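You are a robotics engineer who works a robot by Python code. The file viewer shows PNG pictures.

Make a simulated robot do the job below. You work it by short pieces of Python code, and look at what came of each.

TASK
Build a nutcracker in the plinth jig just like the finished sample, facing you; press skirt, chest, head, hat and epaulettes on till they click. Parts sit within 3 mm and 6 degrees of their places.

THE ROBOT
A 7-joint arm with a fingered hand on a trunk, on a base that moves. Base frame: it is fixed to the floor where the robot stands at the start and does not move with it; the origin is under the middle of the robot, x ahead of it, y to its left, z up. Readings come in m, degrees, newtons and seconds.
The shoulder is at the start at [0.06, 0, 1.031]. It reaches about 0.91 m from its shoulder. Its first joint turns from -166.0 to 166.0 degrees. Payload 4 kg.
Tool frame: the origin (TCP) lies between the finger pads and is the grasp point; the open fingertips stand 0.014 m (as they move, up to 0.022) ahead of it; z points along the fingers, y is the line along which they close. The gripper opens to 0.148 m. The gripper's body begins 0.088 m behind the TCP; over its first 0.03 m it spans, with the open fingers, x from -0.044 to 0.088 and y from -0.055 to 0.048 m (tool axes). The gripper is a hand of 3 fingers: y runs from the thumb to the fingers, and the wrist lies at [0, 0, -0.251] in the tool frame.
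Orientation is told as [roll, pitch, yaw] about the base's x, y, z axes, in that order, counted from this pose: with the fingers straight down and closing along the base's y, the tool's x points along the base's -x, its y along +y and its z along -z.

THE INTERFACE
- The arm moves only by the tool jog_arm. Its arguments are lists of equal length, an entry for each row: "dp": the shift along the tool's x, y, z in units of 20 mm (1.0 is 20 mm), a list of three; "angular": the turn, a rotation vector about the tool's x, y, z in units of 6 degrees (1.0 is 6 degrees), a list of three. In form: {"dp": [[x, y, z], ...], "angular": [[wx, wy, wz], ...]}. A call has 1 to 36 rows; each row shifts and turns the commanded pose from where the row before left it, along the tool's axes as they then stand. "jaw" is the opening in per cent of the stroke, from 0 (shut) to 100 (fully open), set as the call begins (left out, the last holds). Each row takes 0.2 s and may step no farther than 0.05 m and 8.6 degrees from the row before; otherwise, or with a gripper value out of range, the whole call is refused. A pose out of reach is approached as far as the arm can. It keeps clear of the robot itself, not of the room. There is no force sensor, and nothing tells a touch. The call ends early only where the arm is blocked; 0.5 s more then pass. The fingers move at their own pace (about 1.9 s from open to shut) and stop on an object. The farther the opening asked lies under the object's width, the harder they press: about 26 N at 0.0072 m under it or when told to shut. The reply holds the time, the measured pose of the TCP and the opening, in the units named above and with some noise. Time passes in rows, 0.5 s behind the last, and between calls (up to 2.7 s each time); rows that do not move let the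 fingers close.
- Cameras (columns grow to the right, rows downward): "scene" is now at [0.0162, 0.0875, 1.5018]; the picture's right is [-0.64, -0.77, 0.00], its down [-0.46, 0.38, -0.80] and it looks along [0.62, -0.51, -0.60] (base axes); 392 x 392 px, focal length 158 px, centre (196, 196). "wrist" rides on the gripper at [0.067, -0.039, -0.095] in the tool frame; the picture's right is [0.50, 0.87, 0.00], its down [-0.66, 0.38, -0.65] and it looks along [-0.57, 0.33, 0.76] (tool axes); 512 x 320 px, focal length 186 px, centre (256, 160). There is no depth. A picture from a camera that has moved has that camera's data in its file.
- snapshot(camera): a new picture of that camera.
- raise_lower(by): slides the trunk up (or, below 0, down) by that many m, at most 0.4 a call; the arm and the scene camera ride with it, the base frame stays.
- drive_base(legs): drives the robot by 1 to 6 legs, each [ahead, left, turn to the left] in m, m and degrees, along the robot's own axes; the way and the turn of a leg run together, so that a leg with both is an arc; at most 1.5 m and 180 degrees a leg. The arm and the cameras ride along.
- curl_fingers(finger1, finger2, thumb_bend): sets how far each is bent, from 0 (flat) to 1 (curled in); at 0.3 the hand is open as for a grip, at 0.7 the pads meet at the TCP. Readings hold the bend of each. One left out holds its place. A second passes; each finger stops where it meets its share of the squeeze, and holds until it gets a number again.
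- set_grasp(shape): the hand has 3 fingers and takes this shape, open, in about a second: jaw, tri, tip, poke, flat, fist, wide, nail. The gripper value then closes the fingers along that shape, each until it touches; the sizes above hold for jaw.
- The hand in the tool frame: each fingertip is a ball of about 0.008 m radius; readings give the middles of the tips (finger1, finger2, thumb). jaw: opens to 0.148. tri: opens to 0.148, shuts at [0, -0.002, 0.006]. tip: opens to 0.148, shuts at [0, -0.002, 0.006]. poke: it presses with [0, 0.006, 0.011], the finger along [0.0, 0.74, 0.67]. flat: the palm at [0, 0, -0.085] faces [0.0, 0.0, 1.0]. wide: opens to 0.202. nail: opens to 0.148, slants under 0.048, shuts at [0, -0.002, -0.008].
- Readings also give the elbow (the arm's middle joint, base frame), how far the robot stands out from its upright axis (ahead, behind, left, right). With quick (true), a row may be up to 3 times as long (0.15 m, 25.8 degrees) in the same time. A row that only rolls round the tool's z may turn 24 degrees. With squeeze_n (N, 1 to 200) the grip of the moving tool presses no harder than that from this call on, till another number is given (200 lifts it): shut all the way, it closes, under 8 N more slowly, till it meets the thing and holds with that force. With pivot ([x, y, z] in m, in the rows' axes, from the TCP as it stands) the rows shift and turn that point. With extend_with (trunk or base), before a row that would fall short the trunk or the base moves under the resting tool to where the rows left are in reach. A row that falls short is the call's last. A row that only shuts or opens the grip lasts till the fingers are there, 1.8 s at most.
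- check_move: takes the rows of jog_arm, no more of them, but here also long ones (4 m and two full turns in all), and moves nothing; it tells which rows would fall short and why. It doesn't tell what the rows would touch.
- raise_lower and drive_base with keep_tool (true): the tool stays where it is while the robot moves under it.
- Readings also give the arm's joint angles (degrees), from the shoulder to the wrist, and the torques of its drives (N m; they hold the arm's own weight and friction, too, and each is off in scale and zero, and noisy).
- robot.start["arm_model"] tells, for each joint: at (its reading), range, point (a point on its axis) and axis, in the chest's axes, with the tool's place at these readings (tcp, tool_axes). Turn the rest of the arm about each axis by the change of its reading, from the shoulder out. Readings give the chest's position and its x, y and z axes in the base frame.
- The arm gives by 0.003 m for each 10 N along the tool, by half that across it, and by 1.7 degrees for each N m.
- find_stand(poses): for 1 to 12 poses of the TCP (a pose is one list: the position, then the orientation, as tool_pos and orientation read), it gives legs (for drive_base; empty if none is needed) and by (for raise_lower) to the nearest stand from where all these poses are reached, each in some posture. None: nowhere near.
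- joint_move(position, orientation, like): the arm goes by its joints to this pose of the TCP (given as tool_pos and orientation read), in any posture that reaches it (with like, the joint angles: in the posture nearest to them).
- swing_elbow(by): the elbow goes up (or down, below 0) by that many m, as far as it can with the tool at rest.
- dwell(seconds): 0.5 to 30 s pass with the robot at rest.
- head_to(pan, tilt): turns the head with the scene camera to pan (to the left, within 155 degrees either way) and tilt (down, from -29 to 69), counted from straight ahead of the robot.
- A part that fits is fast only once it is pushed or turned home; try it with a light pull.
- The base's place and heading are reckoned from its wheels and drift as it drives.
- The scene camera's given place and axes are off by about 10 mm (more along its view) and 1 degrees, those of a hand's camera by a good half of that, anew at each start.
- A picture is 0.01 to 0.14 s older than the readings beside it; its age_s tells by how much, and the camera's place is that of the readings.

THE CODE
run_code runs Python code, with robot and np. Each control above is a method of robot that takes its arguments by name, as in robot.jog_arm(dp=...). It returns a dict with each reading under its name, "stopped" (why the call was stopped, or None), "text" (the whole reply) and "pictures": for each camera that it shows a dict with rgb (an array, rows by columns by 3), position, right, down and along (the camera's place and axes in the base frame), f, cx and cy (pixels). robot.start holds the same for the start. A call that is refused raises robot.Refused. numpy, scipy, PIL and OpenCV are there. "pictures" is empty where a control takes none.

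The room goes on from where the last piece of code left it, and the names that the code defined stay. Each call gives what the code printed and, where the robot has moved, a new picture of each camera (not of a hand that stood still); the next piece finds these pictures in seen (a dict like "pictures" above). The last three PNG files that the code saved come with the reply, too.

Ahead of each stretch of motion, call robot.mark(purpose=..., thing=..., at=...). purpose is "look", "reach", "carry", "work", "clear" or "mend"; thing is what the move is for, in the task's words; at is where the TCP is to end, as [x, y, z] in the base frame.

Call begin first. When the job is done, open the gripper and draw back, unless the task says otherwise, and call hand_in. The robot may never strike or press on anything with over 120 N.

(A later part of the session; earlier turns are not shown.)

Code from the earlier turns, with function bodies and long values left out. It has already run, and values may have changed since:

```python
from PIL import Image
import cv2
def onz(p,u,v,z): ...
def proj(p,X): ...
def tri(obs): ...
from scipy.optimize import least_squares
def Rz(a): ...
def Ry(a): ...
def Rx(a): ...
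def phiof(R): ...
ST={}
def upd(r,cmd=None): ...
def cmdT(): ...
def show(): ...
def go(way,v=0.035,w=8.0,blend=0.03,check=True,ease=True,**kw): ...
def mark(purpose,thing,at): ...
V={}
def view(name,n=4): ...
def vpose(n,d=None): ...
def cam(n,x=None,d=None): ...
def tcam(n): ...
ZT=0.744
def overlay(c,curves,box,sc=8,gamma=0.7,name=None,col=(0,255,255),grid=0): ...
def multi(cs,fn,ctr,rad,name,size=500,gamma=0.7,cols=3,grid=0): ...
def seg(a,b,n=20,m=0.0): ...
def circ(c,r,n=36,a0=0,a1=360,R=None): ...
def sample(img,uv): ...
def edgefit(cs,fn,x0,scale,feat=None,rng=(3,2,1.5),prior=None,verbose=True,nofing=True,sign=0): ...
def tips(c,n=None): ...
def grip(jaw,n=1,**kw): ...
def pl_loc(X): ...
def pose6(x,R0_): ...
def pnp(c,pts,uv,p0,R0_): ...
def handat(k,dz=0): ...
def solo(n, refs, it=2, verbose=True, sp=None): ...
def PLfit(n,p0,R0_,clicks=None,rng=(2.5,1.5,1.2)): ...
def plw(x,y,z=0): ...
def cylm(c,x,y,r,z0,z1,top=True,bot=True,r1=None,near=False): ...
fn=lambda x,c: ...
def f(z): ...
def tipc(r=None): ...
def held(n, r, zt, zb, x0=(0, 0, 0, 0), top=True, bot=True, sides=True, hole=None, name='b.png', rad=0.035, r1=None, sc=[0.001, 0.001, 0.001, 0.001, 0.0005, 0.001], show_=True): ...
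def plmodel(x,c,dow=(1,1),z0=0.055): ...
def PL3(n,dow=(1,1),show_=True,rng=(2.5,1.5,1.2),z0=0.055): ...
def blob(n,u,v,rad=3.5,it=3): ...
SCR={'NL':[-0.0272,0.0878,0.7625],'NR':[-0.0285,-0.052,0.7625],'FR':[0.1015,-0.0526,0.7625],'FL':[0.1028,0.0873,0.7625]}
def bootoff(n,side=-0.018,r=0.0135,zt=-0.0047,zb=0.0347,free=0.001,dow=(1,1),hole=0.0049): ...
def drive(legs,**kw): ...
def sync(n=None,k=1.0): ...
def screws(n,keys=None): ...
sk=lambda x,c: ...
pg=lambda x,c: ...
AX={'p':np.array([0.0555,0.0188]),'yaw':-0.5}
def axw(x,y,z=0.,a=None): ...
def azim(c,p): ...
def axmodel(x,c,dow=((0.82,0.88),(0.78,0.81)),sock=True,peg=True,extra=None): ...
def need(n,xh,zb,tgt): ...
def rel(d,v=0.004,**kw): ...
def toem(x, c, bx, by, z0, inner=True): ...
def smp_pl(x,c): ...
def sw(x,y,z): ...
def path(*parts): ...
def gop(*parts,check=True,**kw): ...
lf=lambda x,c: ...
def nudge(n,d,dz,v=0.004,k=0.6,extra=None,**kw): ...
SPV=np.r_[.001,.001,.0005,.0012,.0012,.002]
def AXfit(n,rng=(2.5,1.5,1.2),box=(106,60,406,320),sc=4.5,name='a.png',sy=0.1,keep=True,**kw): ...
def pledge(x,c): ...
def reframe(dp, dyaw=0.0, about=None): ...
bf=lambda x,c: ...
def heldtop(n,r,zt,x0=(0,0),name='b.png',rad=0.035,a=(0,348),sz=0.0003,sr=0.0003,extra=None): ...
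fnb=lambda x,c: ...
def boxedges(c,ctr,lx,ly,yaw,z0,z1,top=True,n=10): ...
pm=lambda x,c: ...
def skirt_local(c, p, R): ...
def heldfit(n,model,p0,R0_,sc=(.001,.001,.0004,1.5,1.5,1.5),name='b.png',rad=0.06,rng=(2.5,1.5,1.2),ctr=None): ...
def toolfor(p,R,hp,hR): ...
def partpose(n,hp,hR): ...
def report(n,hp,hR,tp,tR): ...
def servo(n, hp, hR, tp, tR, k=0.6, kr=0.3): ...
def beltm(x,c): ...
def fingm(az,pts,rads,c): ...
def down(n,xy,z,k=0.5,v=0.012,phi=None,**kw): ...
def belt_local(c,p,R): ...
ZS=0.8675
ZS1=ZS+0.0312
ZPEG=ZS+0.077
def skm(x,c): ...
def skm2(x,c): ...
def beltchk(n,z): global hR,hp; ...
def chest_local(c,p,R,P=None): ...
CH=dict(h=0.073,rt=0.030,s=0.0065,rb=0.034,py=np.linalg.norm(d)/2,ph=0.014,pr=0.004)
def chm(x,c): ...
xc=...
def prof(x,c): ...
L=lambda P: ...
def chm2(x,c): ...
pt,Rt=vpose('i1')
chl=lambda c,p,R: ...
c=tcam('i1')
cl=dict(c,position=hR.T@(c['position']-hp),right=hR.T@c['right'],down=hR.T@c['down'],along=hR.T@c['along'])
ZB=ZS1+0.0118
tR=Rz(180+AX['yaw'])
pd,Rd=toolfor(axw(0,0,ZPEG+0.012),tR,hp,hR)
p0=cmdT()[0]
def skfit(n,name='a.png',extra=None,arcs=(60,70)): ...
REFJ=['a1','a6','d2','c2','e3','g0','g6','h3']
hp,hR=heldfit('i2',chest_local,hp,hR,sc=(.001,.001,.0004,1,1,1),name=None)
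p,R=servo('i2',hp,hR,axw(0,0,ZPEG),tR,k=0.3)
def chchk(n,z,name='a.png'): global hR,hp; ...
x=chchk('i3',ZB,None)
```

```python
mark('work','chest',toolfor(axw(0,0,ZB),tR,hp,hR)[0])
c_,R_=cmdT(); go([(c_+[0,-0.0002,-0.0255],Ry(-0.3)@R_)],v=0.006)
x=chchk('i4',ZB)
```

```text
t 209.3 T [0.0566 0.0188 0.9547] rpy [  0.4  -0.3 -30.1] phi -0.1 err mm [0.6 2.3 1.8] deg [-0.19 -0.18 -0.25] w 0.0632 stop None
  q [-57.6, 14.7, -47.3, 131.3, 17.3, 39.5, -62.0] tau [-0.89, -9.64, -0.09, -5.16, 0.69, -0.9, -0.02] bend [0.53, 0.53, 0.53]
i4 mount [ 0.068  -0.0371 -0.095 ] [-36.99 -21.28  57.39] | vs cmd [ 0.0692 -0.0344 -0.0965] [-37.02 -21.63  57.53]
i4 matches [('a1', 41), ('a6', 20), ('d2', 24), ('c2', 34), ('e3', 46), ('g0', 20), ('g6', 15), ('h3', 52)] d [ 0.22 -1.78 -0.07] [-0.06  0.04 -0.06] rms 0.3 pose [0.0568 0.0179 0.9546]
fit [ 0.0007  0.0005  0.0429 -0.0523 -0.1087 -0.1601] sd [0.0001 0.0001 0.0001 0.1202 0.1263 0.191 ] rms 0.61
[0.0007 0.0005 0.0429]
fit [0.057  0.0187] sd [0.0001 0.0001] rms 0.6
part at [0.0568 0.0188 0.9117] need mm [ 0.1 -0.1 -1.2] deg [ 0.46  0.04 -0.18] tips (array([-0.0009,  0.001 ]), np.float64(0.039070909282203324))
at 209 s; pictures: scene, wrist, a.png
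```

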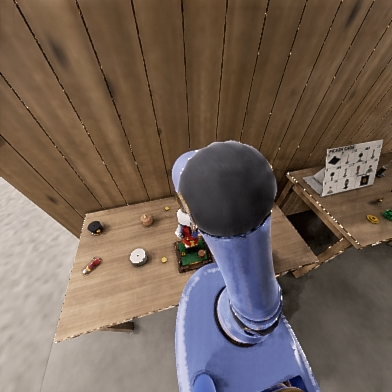

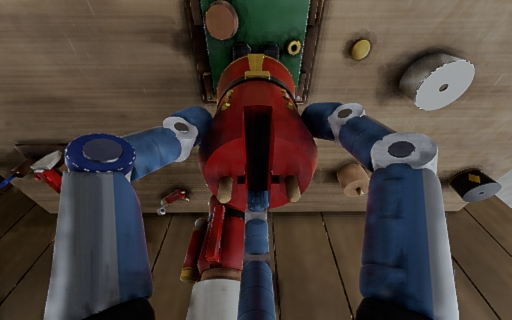

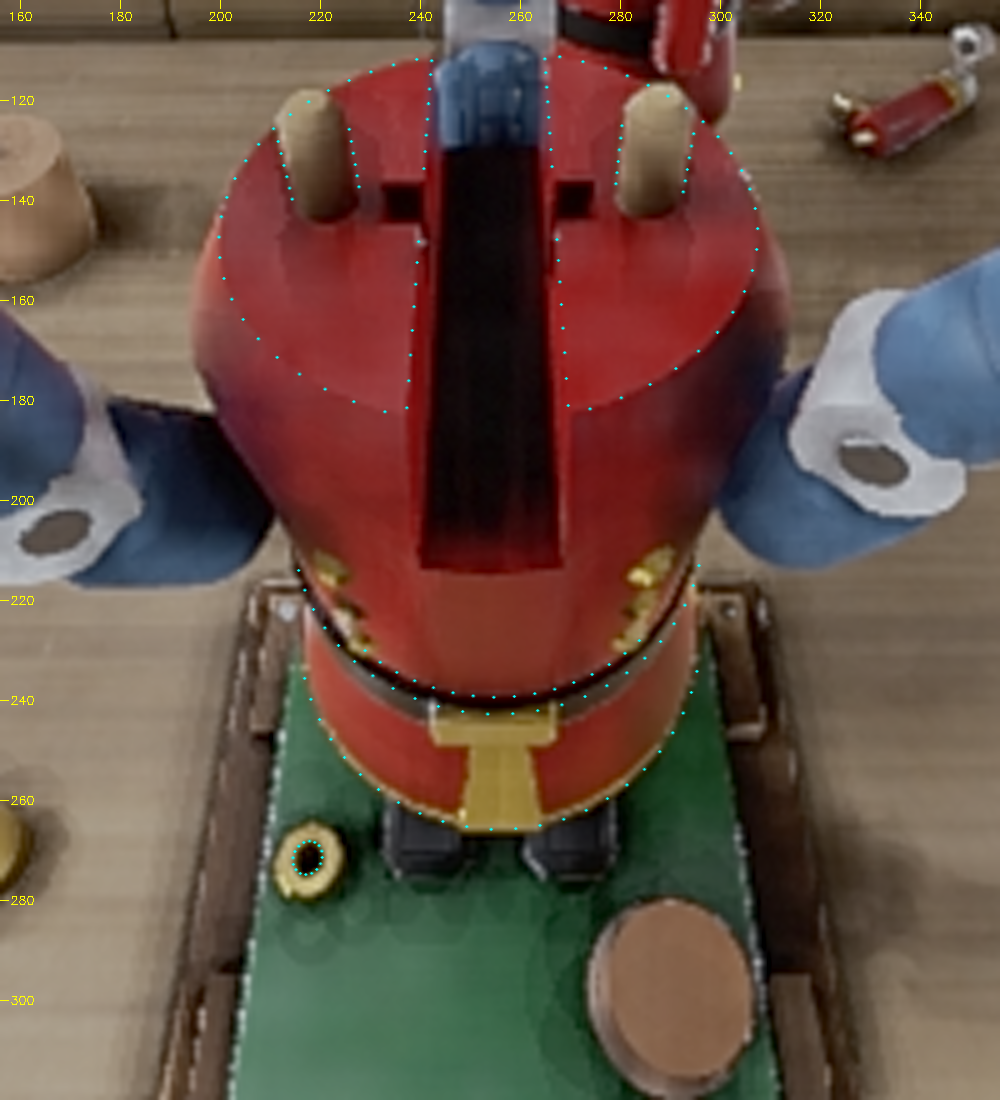

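```python
rel([-0.0003,0,-0.007],v=0.002)
x=chchk('i5',ZB,None)
```

```text
t 210.6 T [0.0564 0.0198 0.9505] rpy [  0.6  -0.4 -30.2] phi -0.2 err mm [0.7 3.4 4.6] deg [-0.07 -0.37 -0.35] w 0.0632 stop None
  q [-56.9, 15.3, -46.7, 131.6, 18.2, 38.6, -62.8] tau [-0.63, -6.45, 0.19, -2.84, 0.6, -0.96, -0.09] bend [0.54, 0.53, 0.53]
i5 mount [ 0.0662 -0.0389 -0.0949] [-36.86 -21.33  57.31] | vs cmd [ 0.0681 -0.0354 -0.0989] [-37.12 -21.71  57.57]
i5 matches [('a1', 37), ('a6', 19), ('d2', 22), ('c2', 36), ('e3', 42), ('g0', 22), ('g6', 13), ('h3', 45)] d [-0.07 -1.69  0.29] [-0.04  0.04 -0.08] rms 0.3 pose [0.0566 0.0179 0.9507]
fit [-0.0004  0.0013  0.0432 -0.7567 -0.632   0.7945] sd [0.0001 0.0002 0.0002 0.1845 0.1925 0.2064] rms 0.74
[-0.0004  0.0013  0.0432]
fit [0.0569 0.0185] sd [0.0001 0.0001] rms 0.57
part at [0.0581 0.0189 0.9075] need mm [-1.2 -0.4  3. ] deg [0.05 1.11 0.72] tips (array([-0.0001,  0.0006]), np.float64(0.038582606668845484))
at 211 s; pictures: scene, wrist
```

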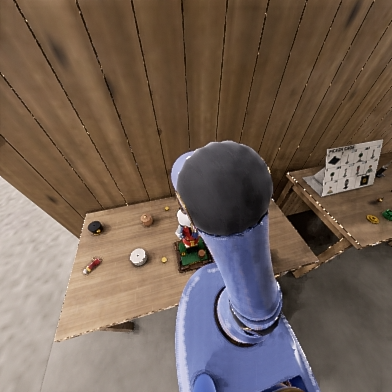

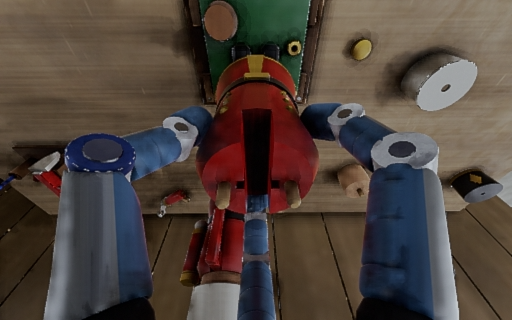

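```python
pt,Rt=vpose('i5'); hp=Rt.T@(axw(0,0,0.9112)-pt); hR=Rt.T@tR
hp,hR=heldfit('i5',chest_local,hp,hR,sc=(.001,.001,.002,1,1,1),name=None,rng=(3,2.5,1.5,1.2)); print(hp)
x=skfit('i5',extra=chest_local(cam('i5'),*partpose('i5',hp,hR)))
report('i5',hp,hR,np.r_[x,ZB],tR)
```

```text
fit [ 0.0007  0.0004  0.039  -0.0347 -0.1473 -0.2941] sd [0.0001 0.0001 0.0001 0.1152 0.1152 0.155 ] rms 0.6
[0.0007 0.0004 0.039 ]
fit [0.0569 0.0185] sd [0.0001 0.0001] rms 0.57
part at [0.0566 0.0187 0.9117] need mm [ 0.3 -0.2 -1.2] deg [ 0.05  0.15 -0.29] tips (array([-0.0001,  0.0006]), np.float64(0.038582606668845484))
at 211 s; pictures: a.png
```

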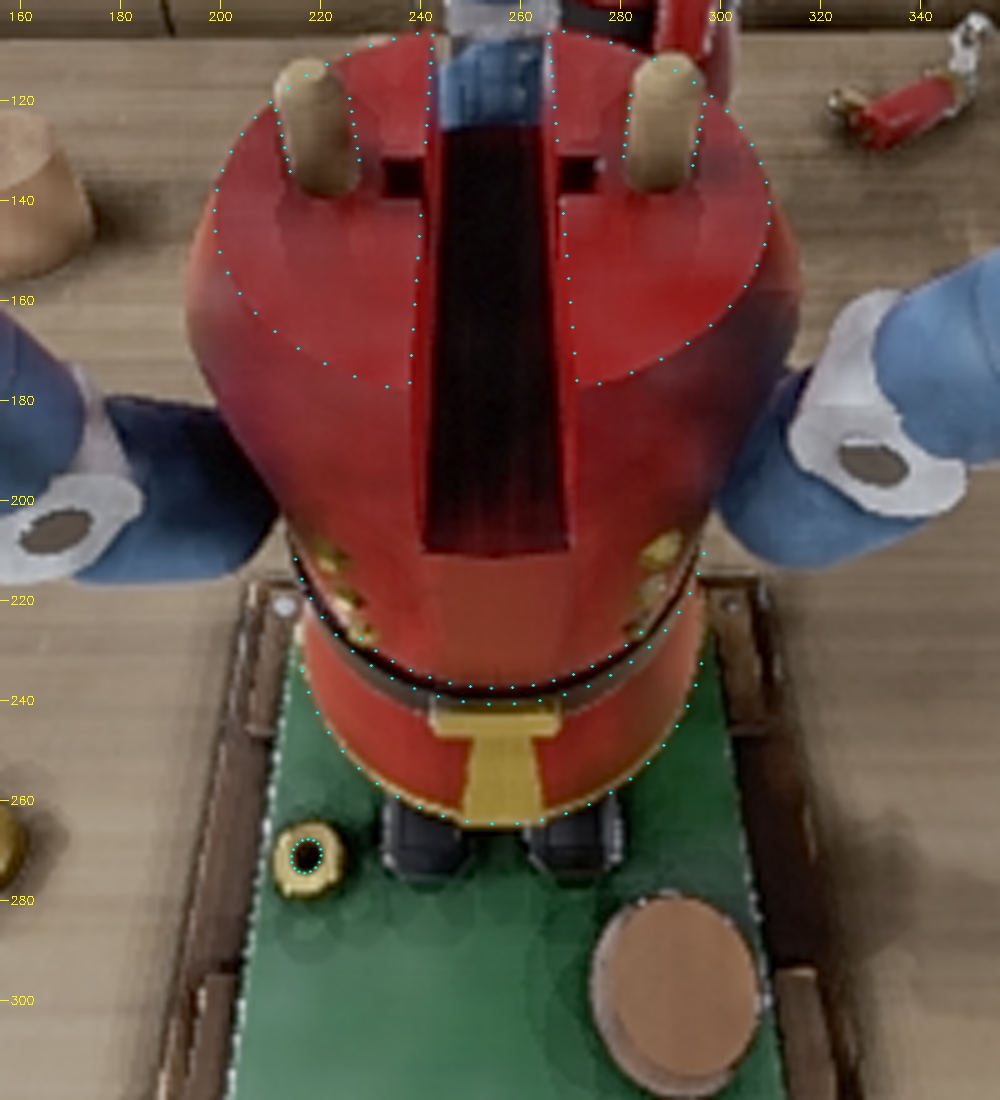

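```python
rel([0,0,0.0085],v=0.004)
x=chchk('i6',ZB,None)
ims=[overlay(cam(n),[],(186,200,326,320),5,grid=10) for n in ('i5','i6')]
Image.fromarray(np.hstack(ims)).save('a.png')
```

```text
t 211.8 T [0.0568 0.0181 0.9531] rpy [  0.4  -0.3 -30.1] phi -0.1 err mm [ 1.1  1.7 -1.3] deg [-0.19 -0.18 -0.25] w 0.063 stop None
  q [-57.5, 14.5, -47.1, 131.7, 17.1, 39.0, -61.9] tau [-0.11, -11.96, -1.06, -5.79, -0.04, 0.04, -0.06] bend [0.53, 0.53, 0.53]
i6 mount [ 0.0687 -0.0379 -0.0953] [-37.02 -21.32  57.32] | vs cmd [ 0.0691 -0.0355 -0.0937] [-37.05 -21.67  57.46]
i6 matches [('a1', 40), ('a6', 18), ('d2', 22), ('c2', 36), ('e3', 43), ('g0', 20), ('g6', 13), ('h3', 48)] d [-0.03 -0.81  0.21] [-0.    0.01 -0.09] rms 0.28 pose [0.0563 0.0181 0.9534]
fit [ 0.0006  0.0008  0.04    0.1918 -0.4915 -0.4775] sd [0.0001 0.0001 0.0001 0.1198 0.1199 0.1765] rms 0.62
[0.0006 0.0008 0.04  ]
fit [0.0573 0.0186] sd [0.0001 0.0002] rms 0.69
part at [0.0566 0.0192 0.9135] need mm [ 0.7 -0.5 -3. ] deg [ 0.51  0.38 -0.86] tips (array([-0.0001,  0.0006]), np.float64(0.038582606668845484))
at 212 s; pictures: scene, wrist, a.png
```

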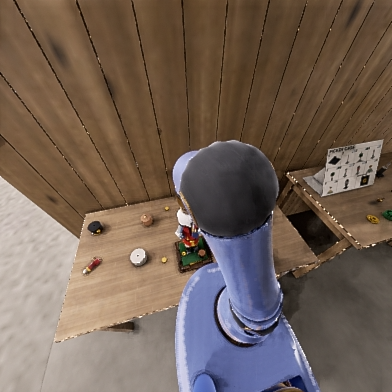

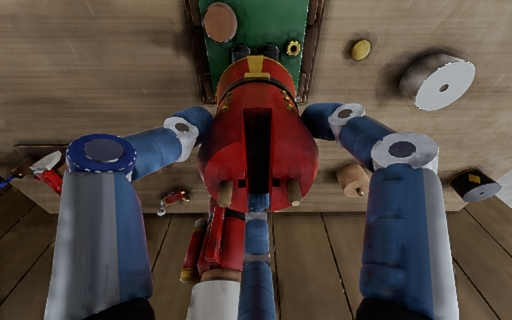

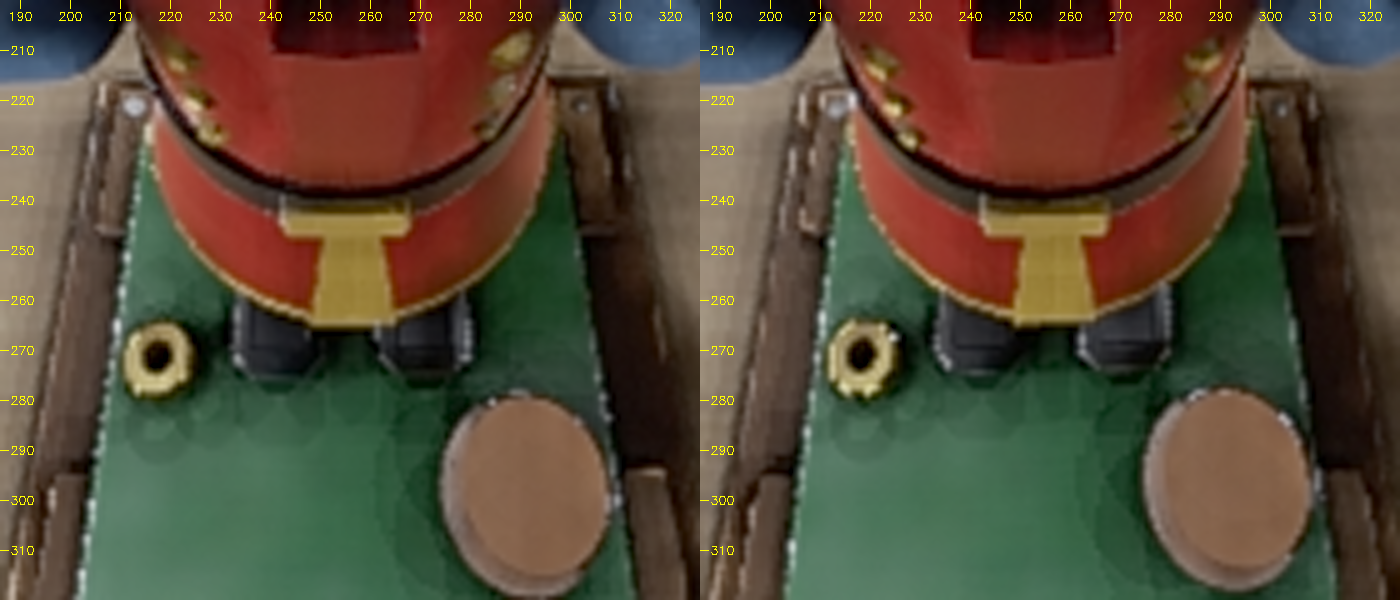

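```python
print(SCR)
rel([0,0,0.0025],v=0.004)
x=chchk('i7',ZB,None)
def liftfit(n):
    f=lambda x,c:[circ([x[0],x[1],ZS+0.002+x[2]],0.0396,24,110,250),circ(axw(-0.028,0.048,0.7865+x[2],np.r_[x[:2],AX['yaw']]),0.0036,16,0,338),circ(axw(-0.055,-0.0378,0.808+x[2],np.r_[x[:2],AX['yaw']]),0.016,24,0,345)]
    return edgefit([n],f,[*AX['p'],0.001],[.002,.002,.004],rng=(2,1.5,1.2))
for n in ('i4','i5','i6','i7'): liftfit(n)
ims=[overlay(cam(n),[],(186,200,326,320),5,grid=10) for n in ('i5','i7')]
Image.fromarray(np.hstack(ims)).save('a.png')
```

```text
{'NL': [-0.0272, 0.0878, 0.7625], 'NR': [-0.0285, -0.052, 0.7625], 'FR': [0.1015, -0.0526, 0.7625], 'FL': [0.1028, 0.0873, 0.7625]}
t 212.6 T [0.0557 0.0189 0.9542] rpy [  0.4  -0.3 -30.1] phi -0.1 err mm [ 0.   2.5 -2.7] deg [-0.19 -0.18 -0.25] w 0.0629 stop None
  q [-57.6, 14.4, -47.1, 131.6, 16.9, 39.3, -61.7] tau [-0.25, -12.0, -1.15, -6.29, -0.04, 0.09, -0.03] bend [0.53, 0.53, 0.53]
i7 mount [ 0.0674 -0.037  -0.0937] [-36.97 -21.29  57.35] | vs cmd [ 0.0692 -0.0345 -0.0907] [-37.   -21.64  57.5 ]
i7 matches [('a1', 41), ('a6', 19), ('d2', 24), ('c2', 36), ('e3', 43), ('g0', 21), ('g6', 12), ('h3', 51)] d [ 0.45 -1.45  0.91] [-0.01 -0.01 -0.08] rms 0.3 pose [0.0565 0.0183 0.9544]
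fit [ 0.0007  0.001   0.0402  0.0902  0.0024 -0.3734] sd [0.0001 0.0001 0.0001 0.1186 0.1209 0.1888] rms 0.61
[0.0007 0.001  0.0402]
fit [0.0574 0.0189] sd [0.0001 0.0002] rms 0.8
part at [0.0567 0.0196 0.9143] need mm [ 0.8 -0.7 -3.8] deg [ 0.59  0.32 -1.22] tips (array([0.0001, 0.0004]), np.float64(0.03845222017973545))
fit [ 0.0576  0.019  -0.0039] sd [0.0001 0.0001 0.0007] rms 0.55
fit [ 0.0576  0.0189 -0.0041] sd [0.0001 0.0001 0.0006] rms 0.58
fit [ 0.058   0.0188 -0.0035] sd [0.0001 0.0001 0.0007] rms 0.62
fit [ 0.0578  0.0189 -0.0024] sd [0.0001 0.0001 0.0007] rms 0.75
at 213 s; pictures: scene, wrist, a.png
```

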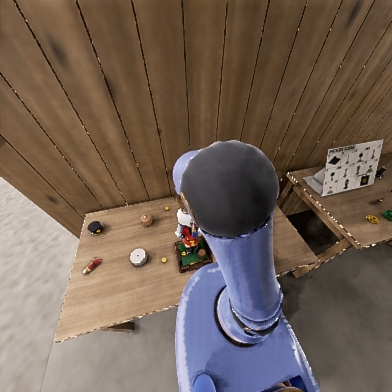

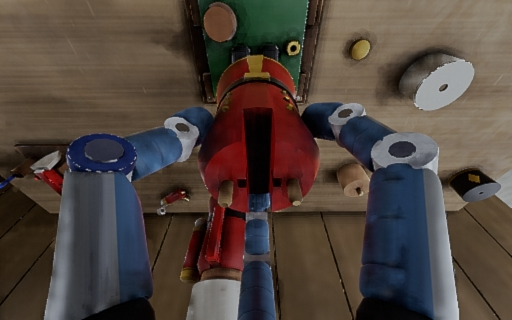

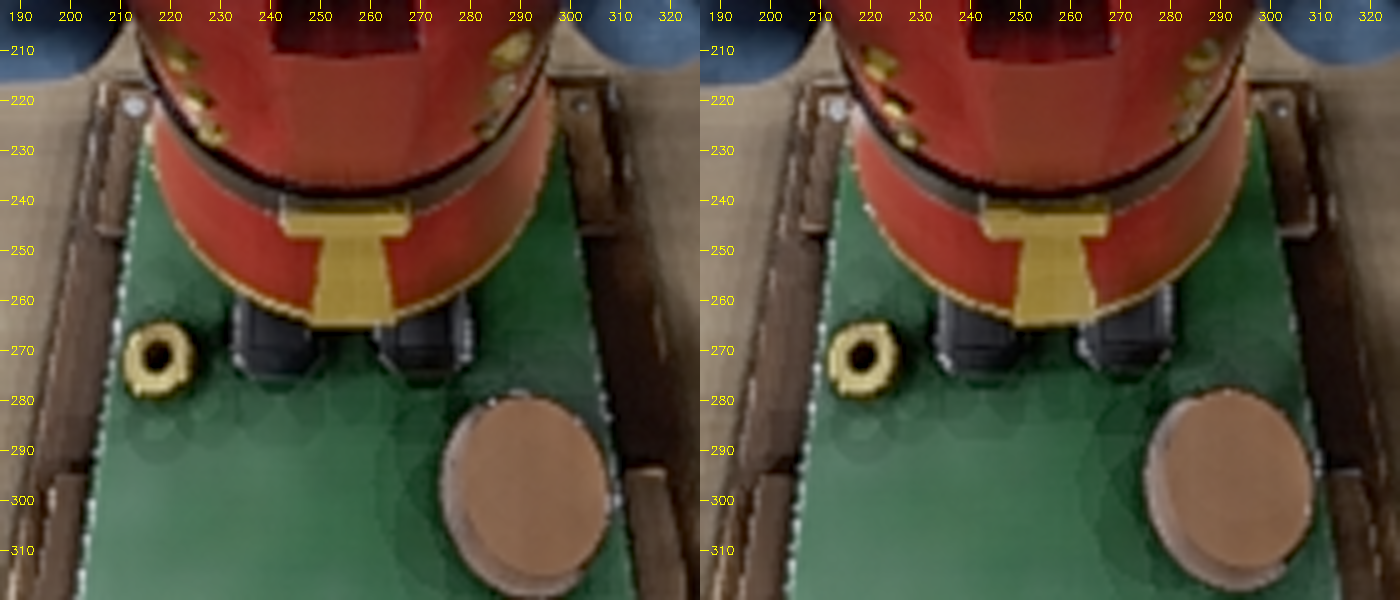

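```python
def shiftof(a,b,box):
    x0,y0,x1,y1=box; A=np.sqrt(np.maximum(V[a]['rgb'],0)+4).astype(np.float32); B=np.sqrt(np.maximum(V[b]['rgb'],0)+4).astype(np.float32)
    g=np.stack(np.meshgrid(np.arange(x0,x1)+.5,np.arange(y0,y1)+.5),-1)
    A=cv2.GaussianBlur(A,(0,0),0.7);B=cv2.GaussianBlur(B,(0,0),0.7)
    o=least_squares(lambda s:(sample(A,g-s[:2]/2)-sample(B,g+s[:2]/2)*s[2]).ravel(),[0.01,0.01,1],diff_step=None,x_scale=[1,1,.1],jac=lambda s:np.stack([((sample(A,g-(s+e)[:2]/2)-sample(B,g+(s+e)[:2]/2)*(s+e)[2])-(sample(A,g-(s-e)[:2]/2)-sample(B,g+(s-e)[:2]/2)*(s-e)[2])).ravel()/0.2 for e in np.eye(3)*0.1],1))
    return o.x[:2]
feat={'slot front':((236,204,274,216),axw(-0.034,0,0.9117+0.0476)),'buckle':((238,243,272,251),axw(-0.037,0,0.902)),'skirt hem':((244,259,268,269),axw(-0.0396,0,ZS)),'socket':((208,262,228,282),axw(-0.028,0.048,0.7865)),'barrel':((272,274,312,318),axw(-0.055,-0.0378,0.808)),'screw':((208,216,218,226),np.array(SCR['FL']))}
for k,(box,P) in feat.items():
    print(k,'seen',np.round(shiftof('i5','i7',box),2),'if stayed',np.round(proj(cam('i7'),P)-proj(cam('i5'),P),2),'if rose',np.round(proj(cam('i7'),P+[0,0,0.0026])-proj(cam('i5'),P),2))
```

```text
slot front seen [-0.95  0.91] if stayed [0.82 3.23] if rose [0.79 0.88]
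buckle seen [0.01 0.14] if stayed [0.49 1.21] if rose [0.48 0.15]
skirt hem seen [ 0.81 -0.32] if stayed [0.38 0.65] if rose [ 0.37 -0.07]
socket seen [ 1.05 -0.03] if stayed [0.77 0.16] if rose [ 0.43 -0.3 ]
barrel seen [ 0.61 -1.36] if stayed [-0.36 -0.01] if rose [ 0.  -0.3]
screw seen [0.11 0.95] if stayed [0.69 0.58] if rose [ 0.4  -0.11]
at 213 s; pictures: none, as the robot has not moved
```

```python
rel([0,-0.0006,-0.006],v=0.003)
x=chchk('i8',0.9117,None)
LV=['a1','a2','b0','b3','g0','h0','i0','i1','h6']
multi(LV,None,[0.24,-0.35,0.80],0.075,'b.png',size=520,grid=10)
```

```text
t 213.5 T [0.0564 0.0176 0.9518] rpy [  0.5  -0.2 -30.1] phi -0.1 err mm [0.6 1.8 0.9] deg [-0.05 -0.15 -0.25] w 0.0629 stop None
  q [-56.7, 14.9, -46.7, 131.7, 17.7, 38.8, -62.7] tau [-0.32, -9.62, -0.26, -4.41, 0.4, -0.17, -0.06] bend [0.53, 0.53, 0.53]
i8 mount [ 0.0666 -0.0392 -0.0943] [-36.89 -21.44  57.3 ] | vs cmd [ 0.0673 -0.0371 -0.0949] [-36.96 -21.66  57.5 ]
i8 matches [('a1', 39), ('a6', 18), ('d2', 22), ('c2', 36), ('e3', 44), ('g0', 21), ('g6', 14), ('h3', 46)] d [ 0.21 -0.51  0.22] [-0.01 -0.02 -0.09] rms 0.29 pose [0.0567 0.0167 0.9516]
fit [ 0.0008  0.0011  0.0398 -0.1967  0.3244  0.1159] sd [0.0001 0.0001 0.0001 0.1164 0.1163 0.1833] rms 0.55
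[0.0008 0.0011 0.0398]
fit [0.057  0.0179] sd [0.0001 0.0002] rms 0.82
part at [0.0568 0.0182 0.9118] need mm [ 0.2 -0.4 -0.1] deg [ 0.19  0.12 -1.09] tips (array([0.0001, 0.0004]), np.float64(0.03845222017973545))
at 214 s; pictures: scene, wrist, b.png
```

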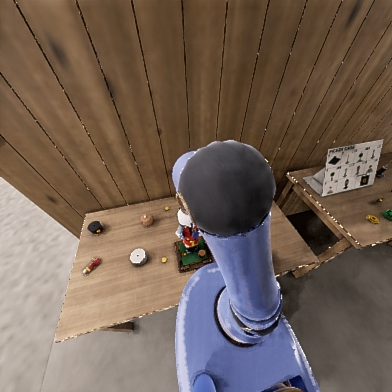

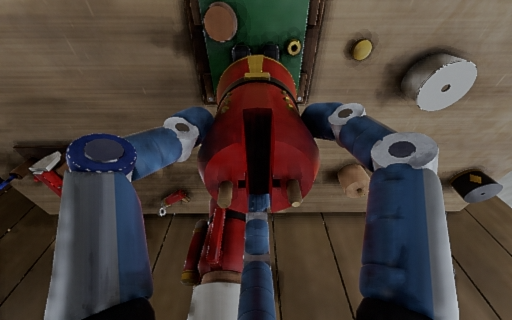

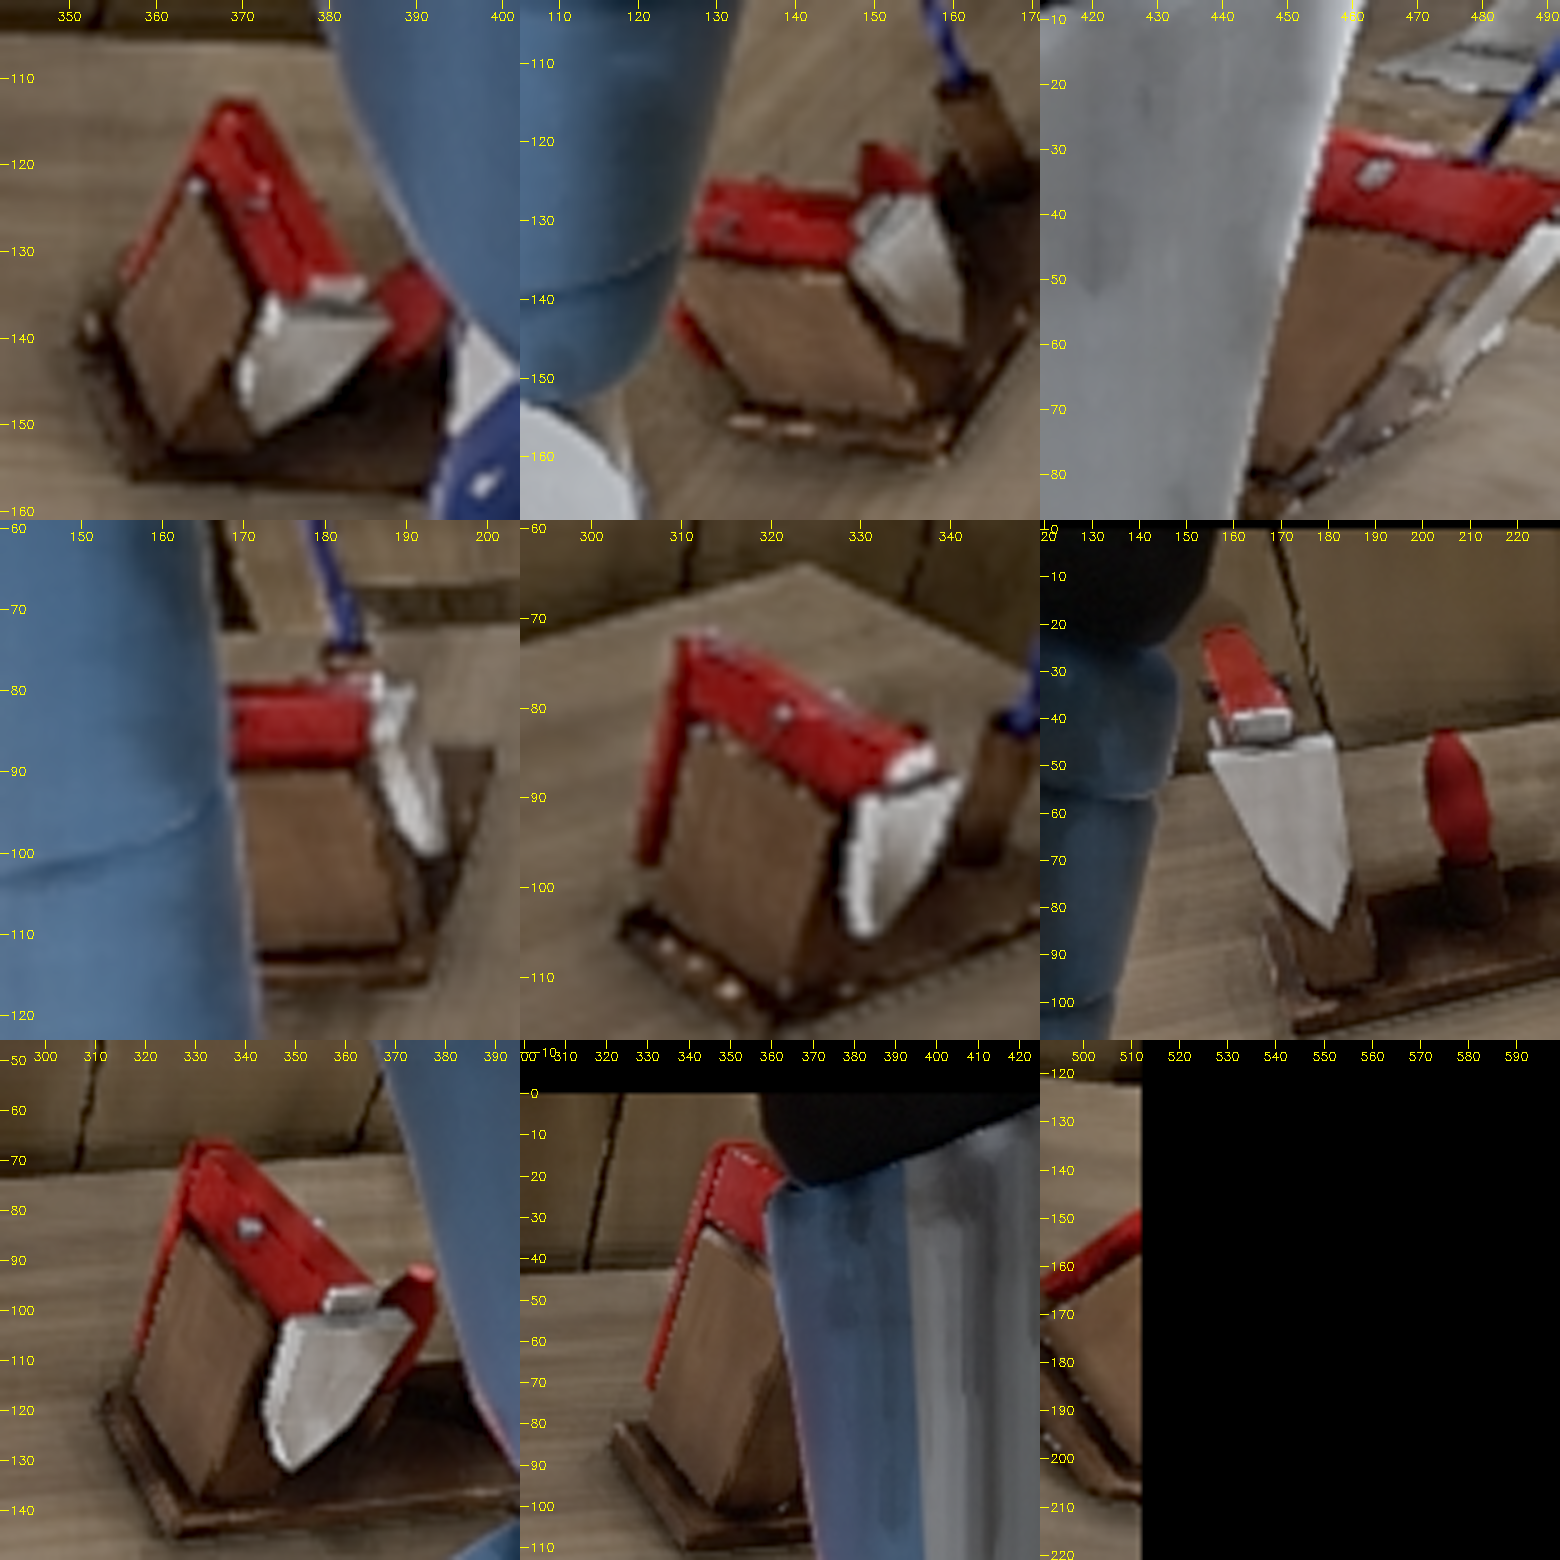

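```python
def T_(**k): 
    P,e=tri([(cam(n),*uv) for n,uv in k.items()]); return P,np.round(np.abs(e).max(),1)
pts=dict(pinN=T_(a1=(371.5,124),a2=(131,131),b0=(463.5,33.5),g0=(321.3,80.7),h0=(153.5,34),i0=(341,83.3)),
pinF=T_(h0=(171.5,32),i0=(354.5,82.5),g0=(327,78.5),a2=(136.5,124.5)),
teeth=T_(h0=(166,38.5),i0=(362,96.5),g0=(335.5,85),a1=(381,133.5)),
beardtip=T_(h0=(180.5,84.5),i0=(349,132),g0=(330.5,105.5),a1=(371.5,151),a2=(160.5,146)),
beardTL=T_(h0=(154.5,47.5),i0=(348.5,102),g0=(329.5,90),a1=(373.5,136.5)),
beardTR=T_(h0=(181,44),i0=(374,101),g0=(341.5,88),a1=(387.5,137)),
backtop=T_(i0=(329,66.5),g0=(309.5,72),a1=(366,112.5),h0=(153.5,21.5),i1=(347,12)),
hbot=T_(g0=(306,97.5),i0=(318,108),i1=(331,72),a1=(356,134)),
cradleTF=T_(g0=(327.5,92.5),i0=(345,103),a2=(146.5,136),b3=(183.5,90),b0=(478,46.5)),
plumetop=T_(h0=(205,42.5),i0=(375.5,91),a2=(149.5,120.5)),
)
for k,v in pts.items(): print(k,v)
pm=(pts['pinN'][0]+pts['pinF'][0])/2; d=pts['teeth'][0]-pm; yl=np.degrees(np.arctan2(d[1],d[0])); print(pm,yl)
for k,v in pts.items(): print(k,np.round(Rz(yl).T@(v[0]-pm)*1e3,1))
```

```text
pinN (array([ 0.2341, -0.3344,  0.8259]), np.float64(0.9))
pinF (array([ 0.2349, -0.3552,  0.8256]), np.float64(0.5))
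teeth (array([ 0.1974, -0.3442,  0.8283]), np.float64(1.0))
beardtip (array([ 0.1913, -0.3436,  0.7775]), np.float64(0.6))
beardTL (array([ 0.197 , -0.3294,  0.8209]), np.float64(0.9))
beardTR (array([ 0.1901, -0.3578,  0.8234]), np.float64(0.9))
backtop (array([ 0.282 , -0.3384,  0.8281]), np.float64(1.3))
hbot (array([ 0.2719, -0.3347,  0.762 ]), np.float64(1.0))
cradleTF (array([ 0.205 , -0.3333,  0.8121]), np.float64(1.7))
plumetop (array([ 0.2351, -0.3944,  0.8083]), np.float64(0.9))
[ 0.2345 -0.3448  0.8257] 179.004553128372
pinN [  0.6 -10.4   0.1]
pinF [-0.6 10.4 -0.1]
teeth [37.1  0.   2.6]
beardtip [ 43.2  -0.4 -48.2]
beardTL [ 37.8 -14.7  -4.8]
beardTR [44.1 13.8 -2.3]
backtop [-47.4  -7.2   2.4]
hbot [-37.2 -10.8 -63.7]
cradleTF [ 29.7 -11.  -13.6]
plumetop [ -1.5  49.6 -17.4]
at 214 s; pictures: none, as the robot has not moved
```

```python
ZC=0.9117; ZC1=ZC+CH['h']
AX['p']=np.array([0.0568,0.0181]); AX['yaw']=0.3
mark('clear','chest',[0.057,0.017,1.02])
grip(60)
p0=cmdT()[0]
tl=pm+Rz(yl)@[-0.0366,0,0]
mark('reach','jaw lever',tl+[0,0,0.002])
gop(([(np.r_[p0[:2],1.018],None)],dict(v=0.03)),
    ([([0.06,-0.08,1.018],-15),([0.10,-0.18,1.0],-35),([0.23,-0.32,0.92],-58),(np.r_[tl[:2],0.875],-61)],dict(v=0.035,blend=0.03)))
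def curl(**k):
    r=robot.curl_fingers(**k); upd(r,(ST['cp'],ST['cR'])); show(); print('  tips',r['fingertips'],'R',np.round(np.linalg.norm(np.array(r['fingertips'])[:,:2],axis=1)*1e3,1)); return r
curl(finger1=0.6,finger2=0.6,thumb_bend=0.2)
view('j0'); solo('j0',['a1','a2','h0','i0','i1','g0','h1'],sp=SPV)
overlay(cam('j0'),[v[0] for v in pts.values()],(0,0,512,320),3,name='a.png',grid=20)
```

```text
t 215.1 T [0.056  0.0177 0.9492] rpy [  0.4  -0.3 -30.1] phi -0.1 err mm [ 0.3  1.9 -1.7] deg [-0.19 -0.18 -0.25] w 0.088 stop None
  q [-56.5, 15.2, -46.4, 131.7, 18.0, 38.5, -62.9] tau [-0.13, -10.76, -0.97, -4.79, -0.01, 0.06, -0.04] bend [0.46, 0.46, 0.46]
  tips [[0.045, 0.0259, 0.0052], [-0.0464, 0.0278, 0.0056], [0.0007, -0.0531, 0.0053]]
t 219.6 T [ 0.2703 -0.3439  0.8767] rpy [  0.1   0.  -91.1] phi -61.1 err mm [-0.8  1.5  1.7] deg [-0.   -0.1  -0.09] w 0.0882 stop None
  q [6.5, 65.4, -45.2, 63.3, 44.5, 67.3, -48.8] tau [-0.47, -27.02, -2.88, -4.71, 0.04, 0.04, -0.05] bend [0.46, 0.46, 0.46]
t 220.8 T [ 0.2703 -0.3437  0.877 ] rpy [  0.2  -0.1 -91.1] phi -61.1 err mm [-0.8  1.7  2. ] deg [-0.1  -0.2  -0.09] w 0.0837 stop None
  q [6.4, 65.3, -45.2, 63.6, 44.5, 67.1, -48.9] tau [-0.18, -26.47, -3.06, -4.81, -0.06, 0.1, -0.02] bend [0.6, 0.6, 0.35]
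  tips [[0.0231, 0.0131, 0.0057], [-0.0238, 0.0131, 0.0054], [0.0003, -0.0834, 0.0043]] R [26.6 27.2 83.4]
j0 mount [ 0.069  -0.038  -0.0931] [-36.92 -21.24  57.48] | vs cmd [ 0.0709 -0.039  -0.0948] [-37.14 -21.27  57.59]
j0 matches [('a1', 8), ('a2', 18), ('h0', 24), ('i0', 23), ('i1', 19), ('g0', 13), ('h1', 12)] d [-0.56 -0.51  1.08] [ 0.02  0.01 -0.04] rms 0.32 pose [ 0.2702 -0.3432  0.877 ]
at 221 s; pictures: scene, wrist, a.png
```

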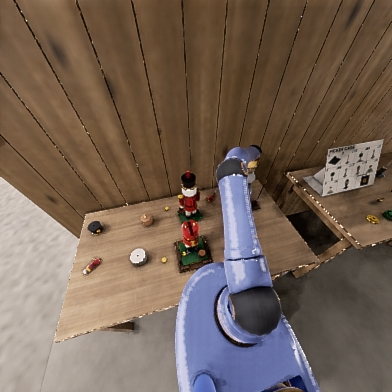

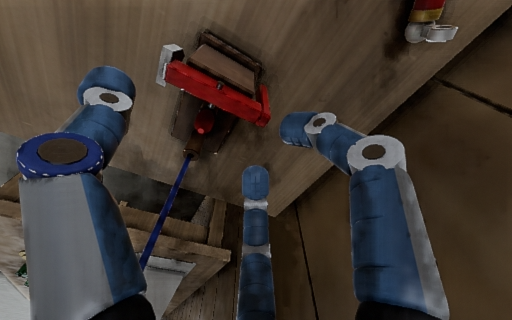

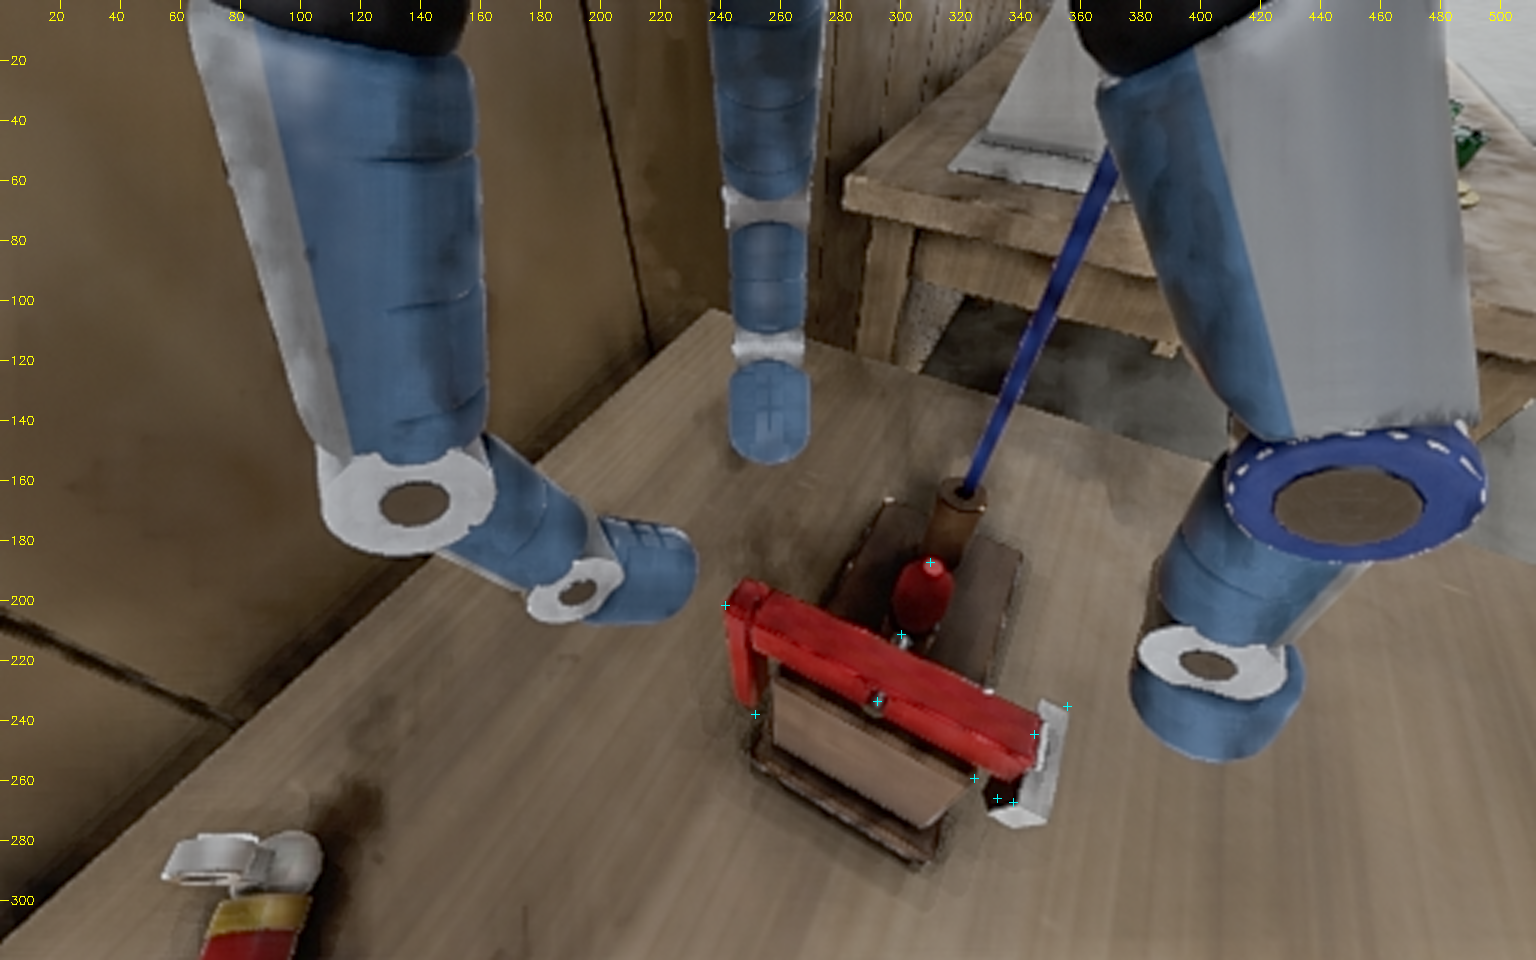

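```python
r=robot.snapshot(camera='wrist'); print(r['text'])
print(robot.start['bend'],robot.start['fingertips'])
for n in V: print((V[n]['r']['bend'][2],round(-V[n]['r']['fingertips'][2][1]*1e3)),end='')
multi(['j0'],None,pm+[0,0,-0.01],0.06,'a.png',size=1300,grid=10,gamma=0.55)
```

```text
taken
[0.3, 0.3, 0.3] [[0.0718, 0.0406, 0.0052], [-0.0705, 0.0409, 0.0064], [0.0, -0.0818, 0.0059]]
(0.3, 82)(0.3, 82)(0.3, 82)(0.3, 82)(0.56, 34)(0.69, 6)(0.69, 7)(0.72, 1)(0.6, 27)(0.69, 10)(0.68, 10)(0.68, 11)(0.58, 30)(0.58, 30)(0.58, 30)(0.64, 19)(0.64, 17)(0.64, 16)(0.64, 17)(0.64, 17)(0.57, 31)(0.57, 31)(0.64, 17)(0.64, 17)(0.64, 17)(0.64, 17)(0.57, 32)(0.58, 29)(0.58, 29)(0.63, 20)(0.63, 20)(0.63, 20)(0.63, 20)(0.59, 30)(0.59, 30)(0.59, 30)(0.66, 17)(0.65, 16)(0.65, 16)(0.58, 30)(0.55, 35)(0.61, 23)(0.61, 22)(0.61, 22)(0.57, 31)(0.57, 31)(0.42, 61)(0.42, 61)(0.42, 61)(0.53, 39)(0.53, 38)(0.53, 38)(0.53, 38)(0.53, 37)(0.53, 38)(0.53, 38)(0.53, 38)(0.46, 52)(0.46, 52)(0.54, 37)(0.54, 37)(0.54, 37)(0.54, 37)(0.54, 37)(0.46, 51)(0.53, 37)(0.53, 38)(0.53, 38)(0.53, 38)(0.53, 38)(0.53, 38)(0.53, 38)(0.53, 38)(0.35, 83)
at 221 s; pictures: a.png
```

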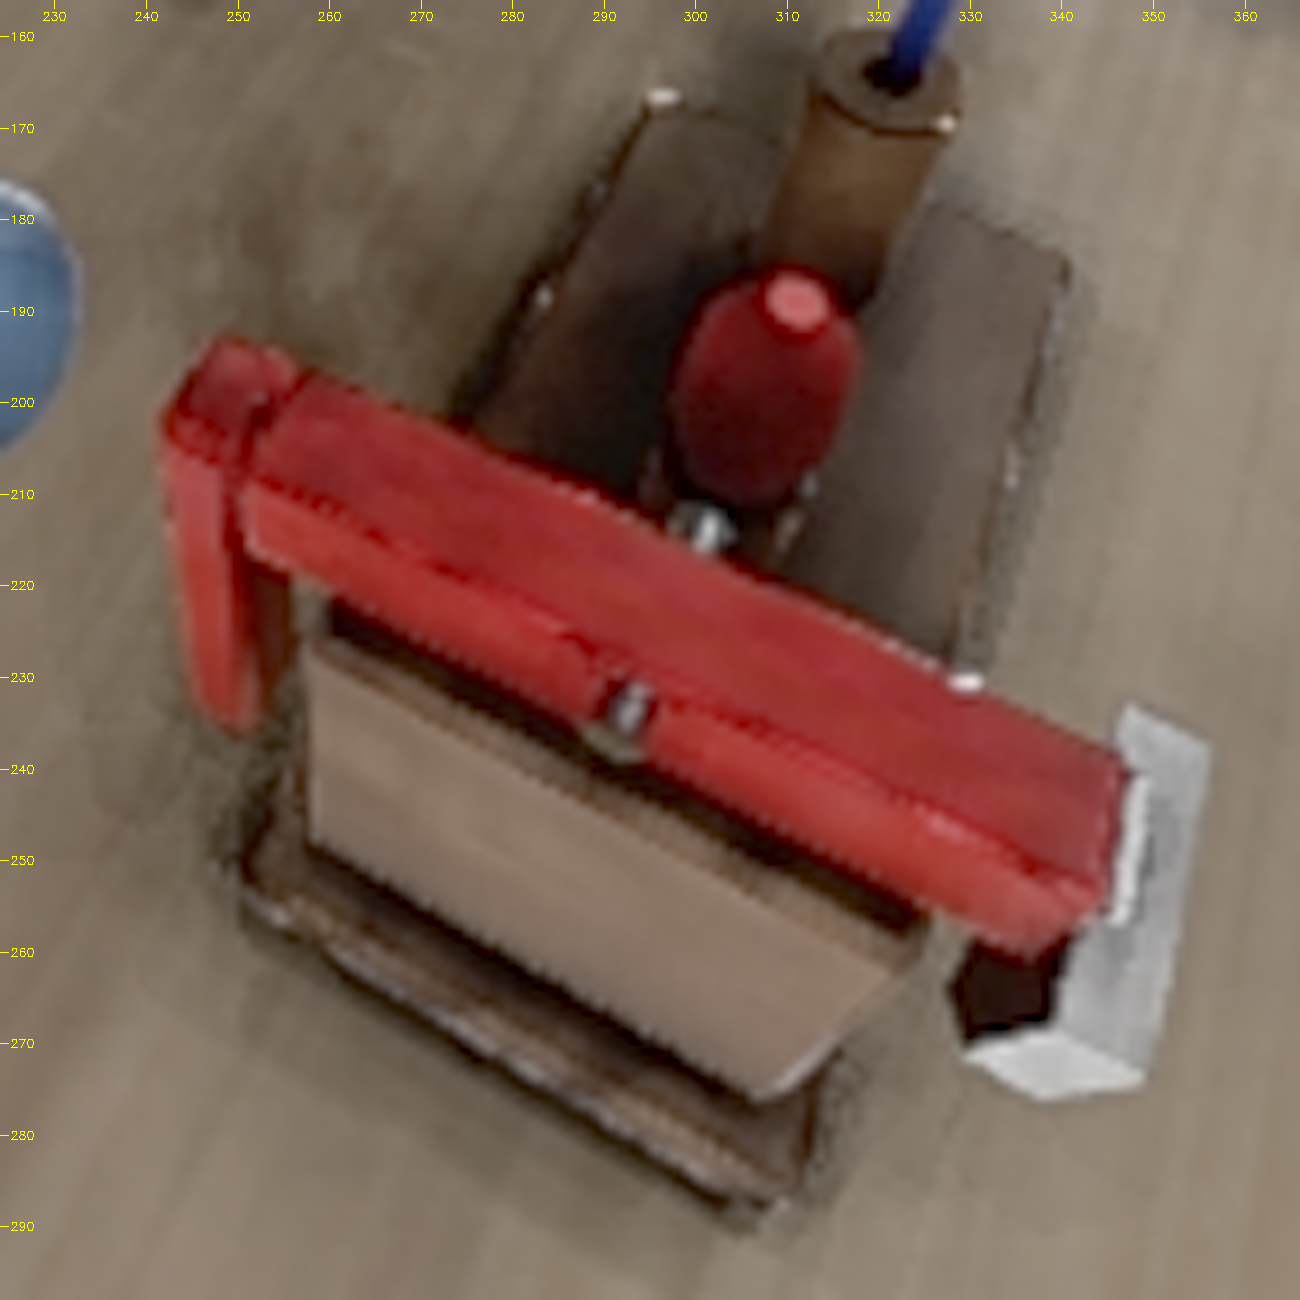

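```python
view('j1'); V['j1']['d']=V['j0']['d'].copy()
ims=[overlay(cam(n),[],(340,120,512,280),3,grid=20) for n in ('a0','j0','j1')]
Image.fromarray(np.hstack(ims)).save('b.png')
LP=dict(w=0.0065,top=0.0035,bot=-0.0125,hb=-0.047,hf=-0.038,bf=0.044,bb=0.037,bw=0.0145,bt=-0.0035,fr=0.0365,pl=0.011)
def lever_wire(P=None):
    P=LP if P is None else P; w=P['w']; out=[]
    for k in(1,-1):
        out+=[seg([P['hf'],k*w,P['top']],[P['fr'],k*w,P['top']],30),seg([P['hf'],k*w,P['bot']],[P['fr'],k*w,P['bot']],30)]
        out+=[seg([P['hb'],k*w,P['top']],[P['hb'],k*w,-0.064],20),seg([P['hf'],k*w,P['top']],[P['hf'],k*w,-0.064],20)]
        out+=[seg([P['bb'],k*P['bw'],P['bt']],[P['bf'],k*P['bw'],P['bt']],5),circ([0,k*P['pl'],0],0.0027,10,R=Rx(90))]
    out+=[seg([P['bf'],-P['bw'],P['bt']],[P['bf'],P['bw'],P['bt']],12),seg([P['bb'],-P['bw'],P['bt']],[P['bb'],P['bw'],P['bt']],12)]
    return out
multi(['j0','i0','h0','b0','g0','b3'],lambda c:[q@Rz(yl).T+pm for q in lever_wire()],pm+[0,0,-0.02],0.062,'a.png',size=560,grid=10,gamma=0.6)
```

```text
j1 mount [ 0.069  -0.038  -0.0931] [-36.92 -21.24  57.48] | vs cmd [ 0.0709 -0.039  -0.0948] [-37.14 -21.27  57.59]
at 221 s; pictures: b.png, a.png
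```

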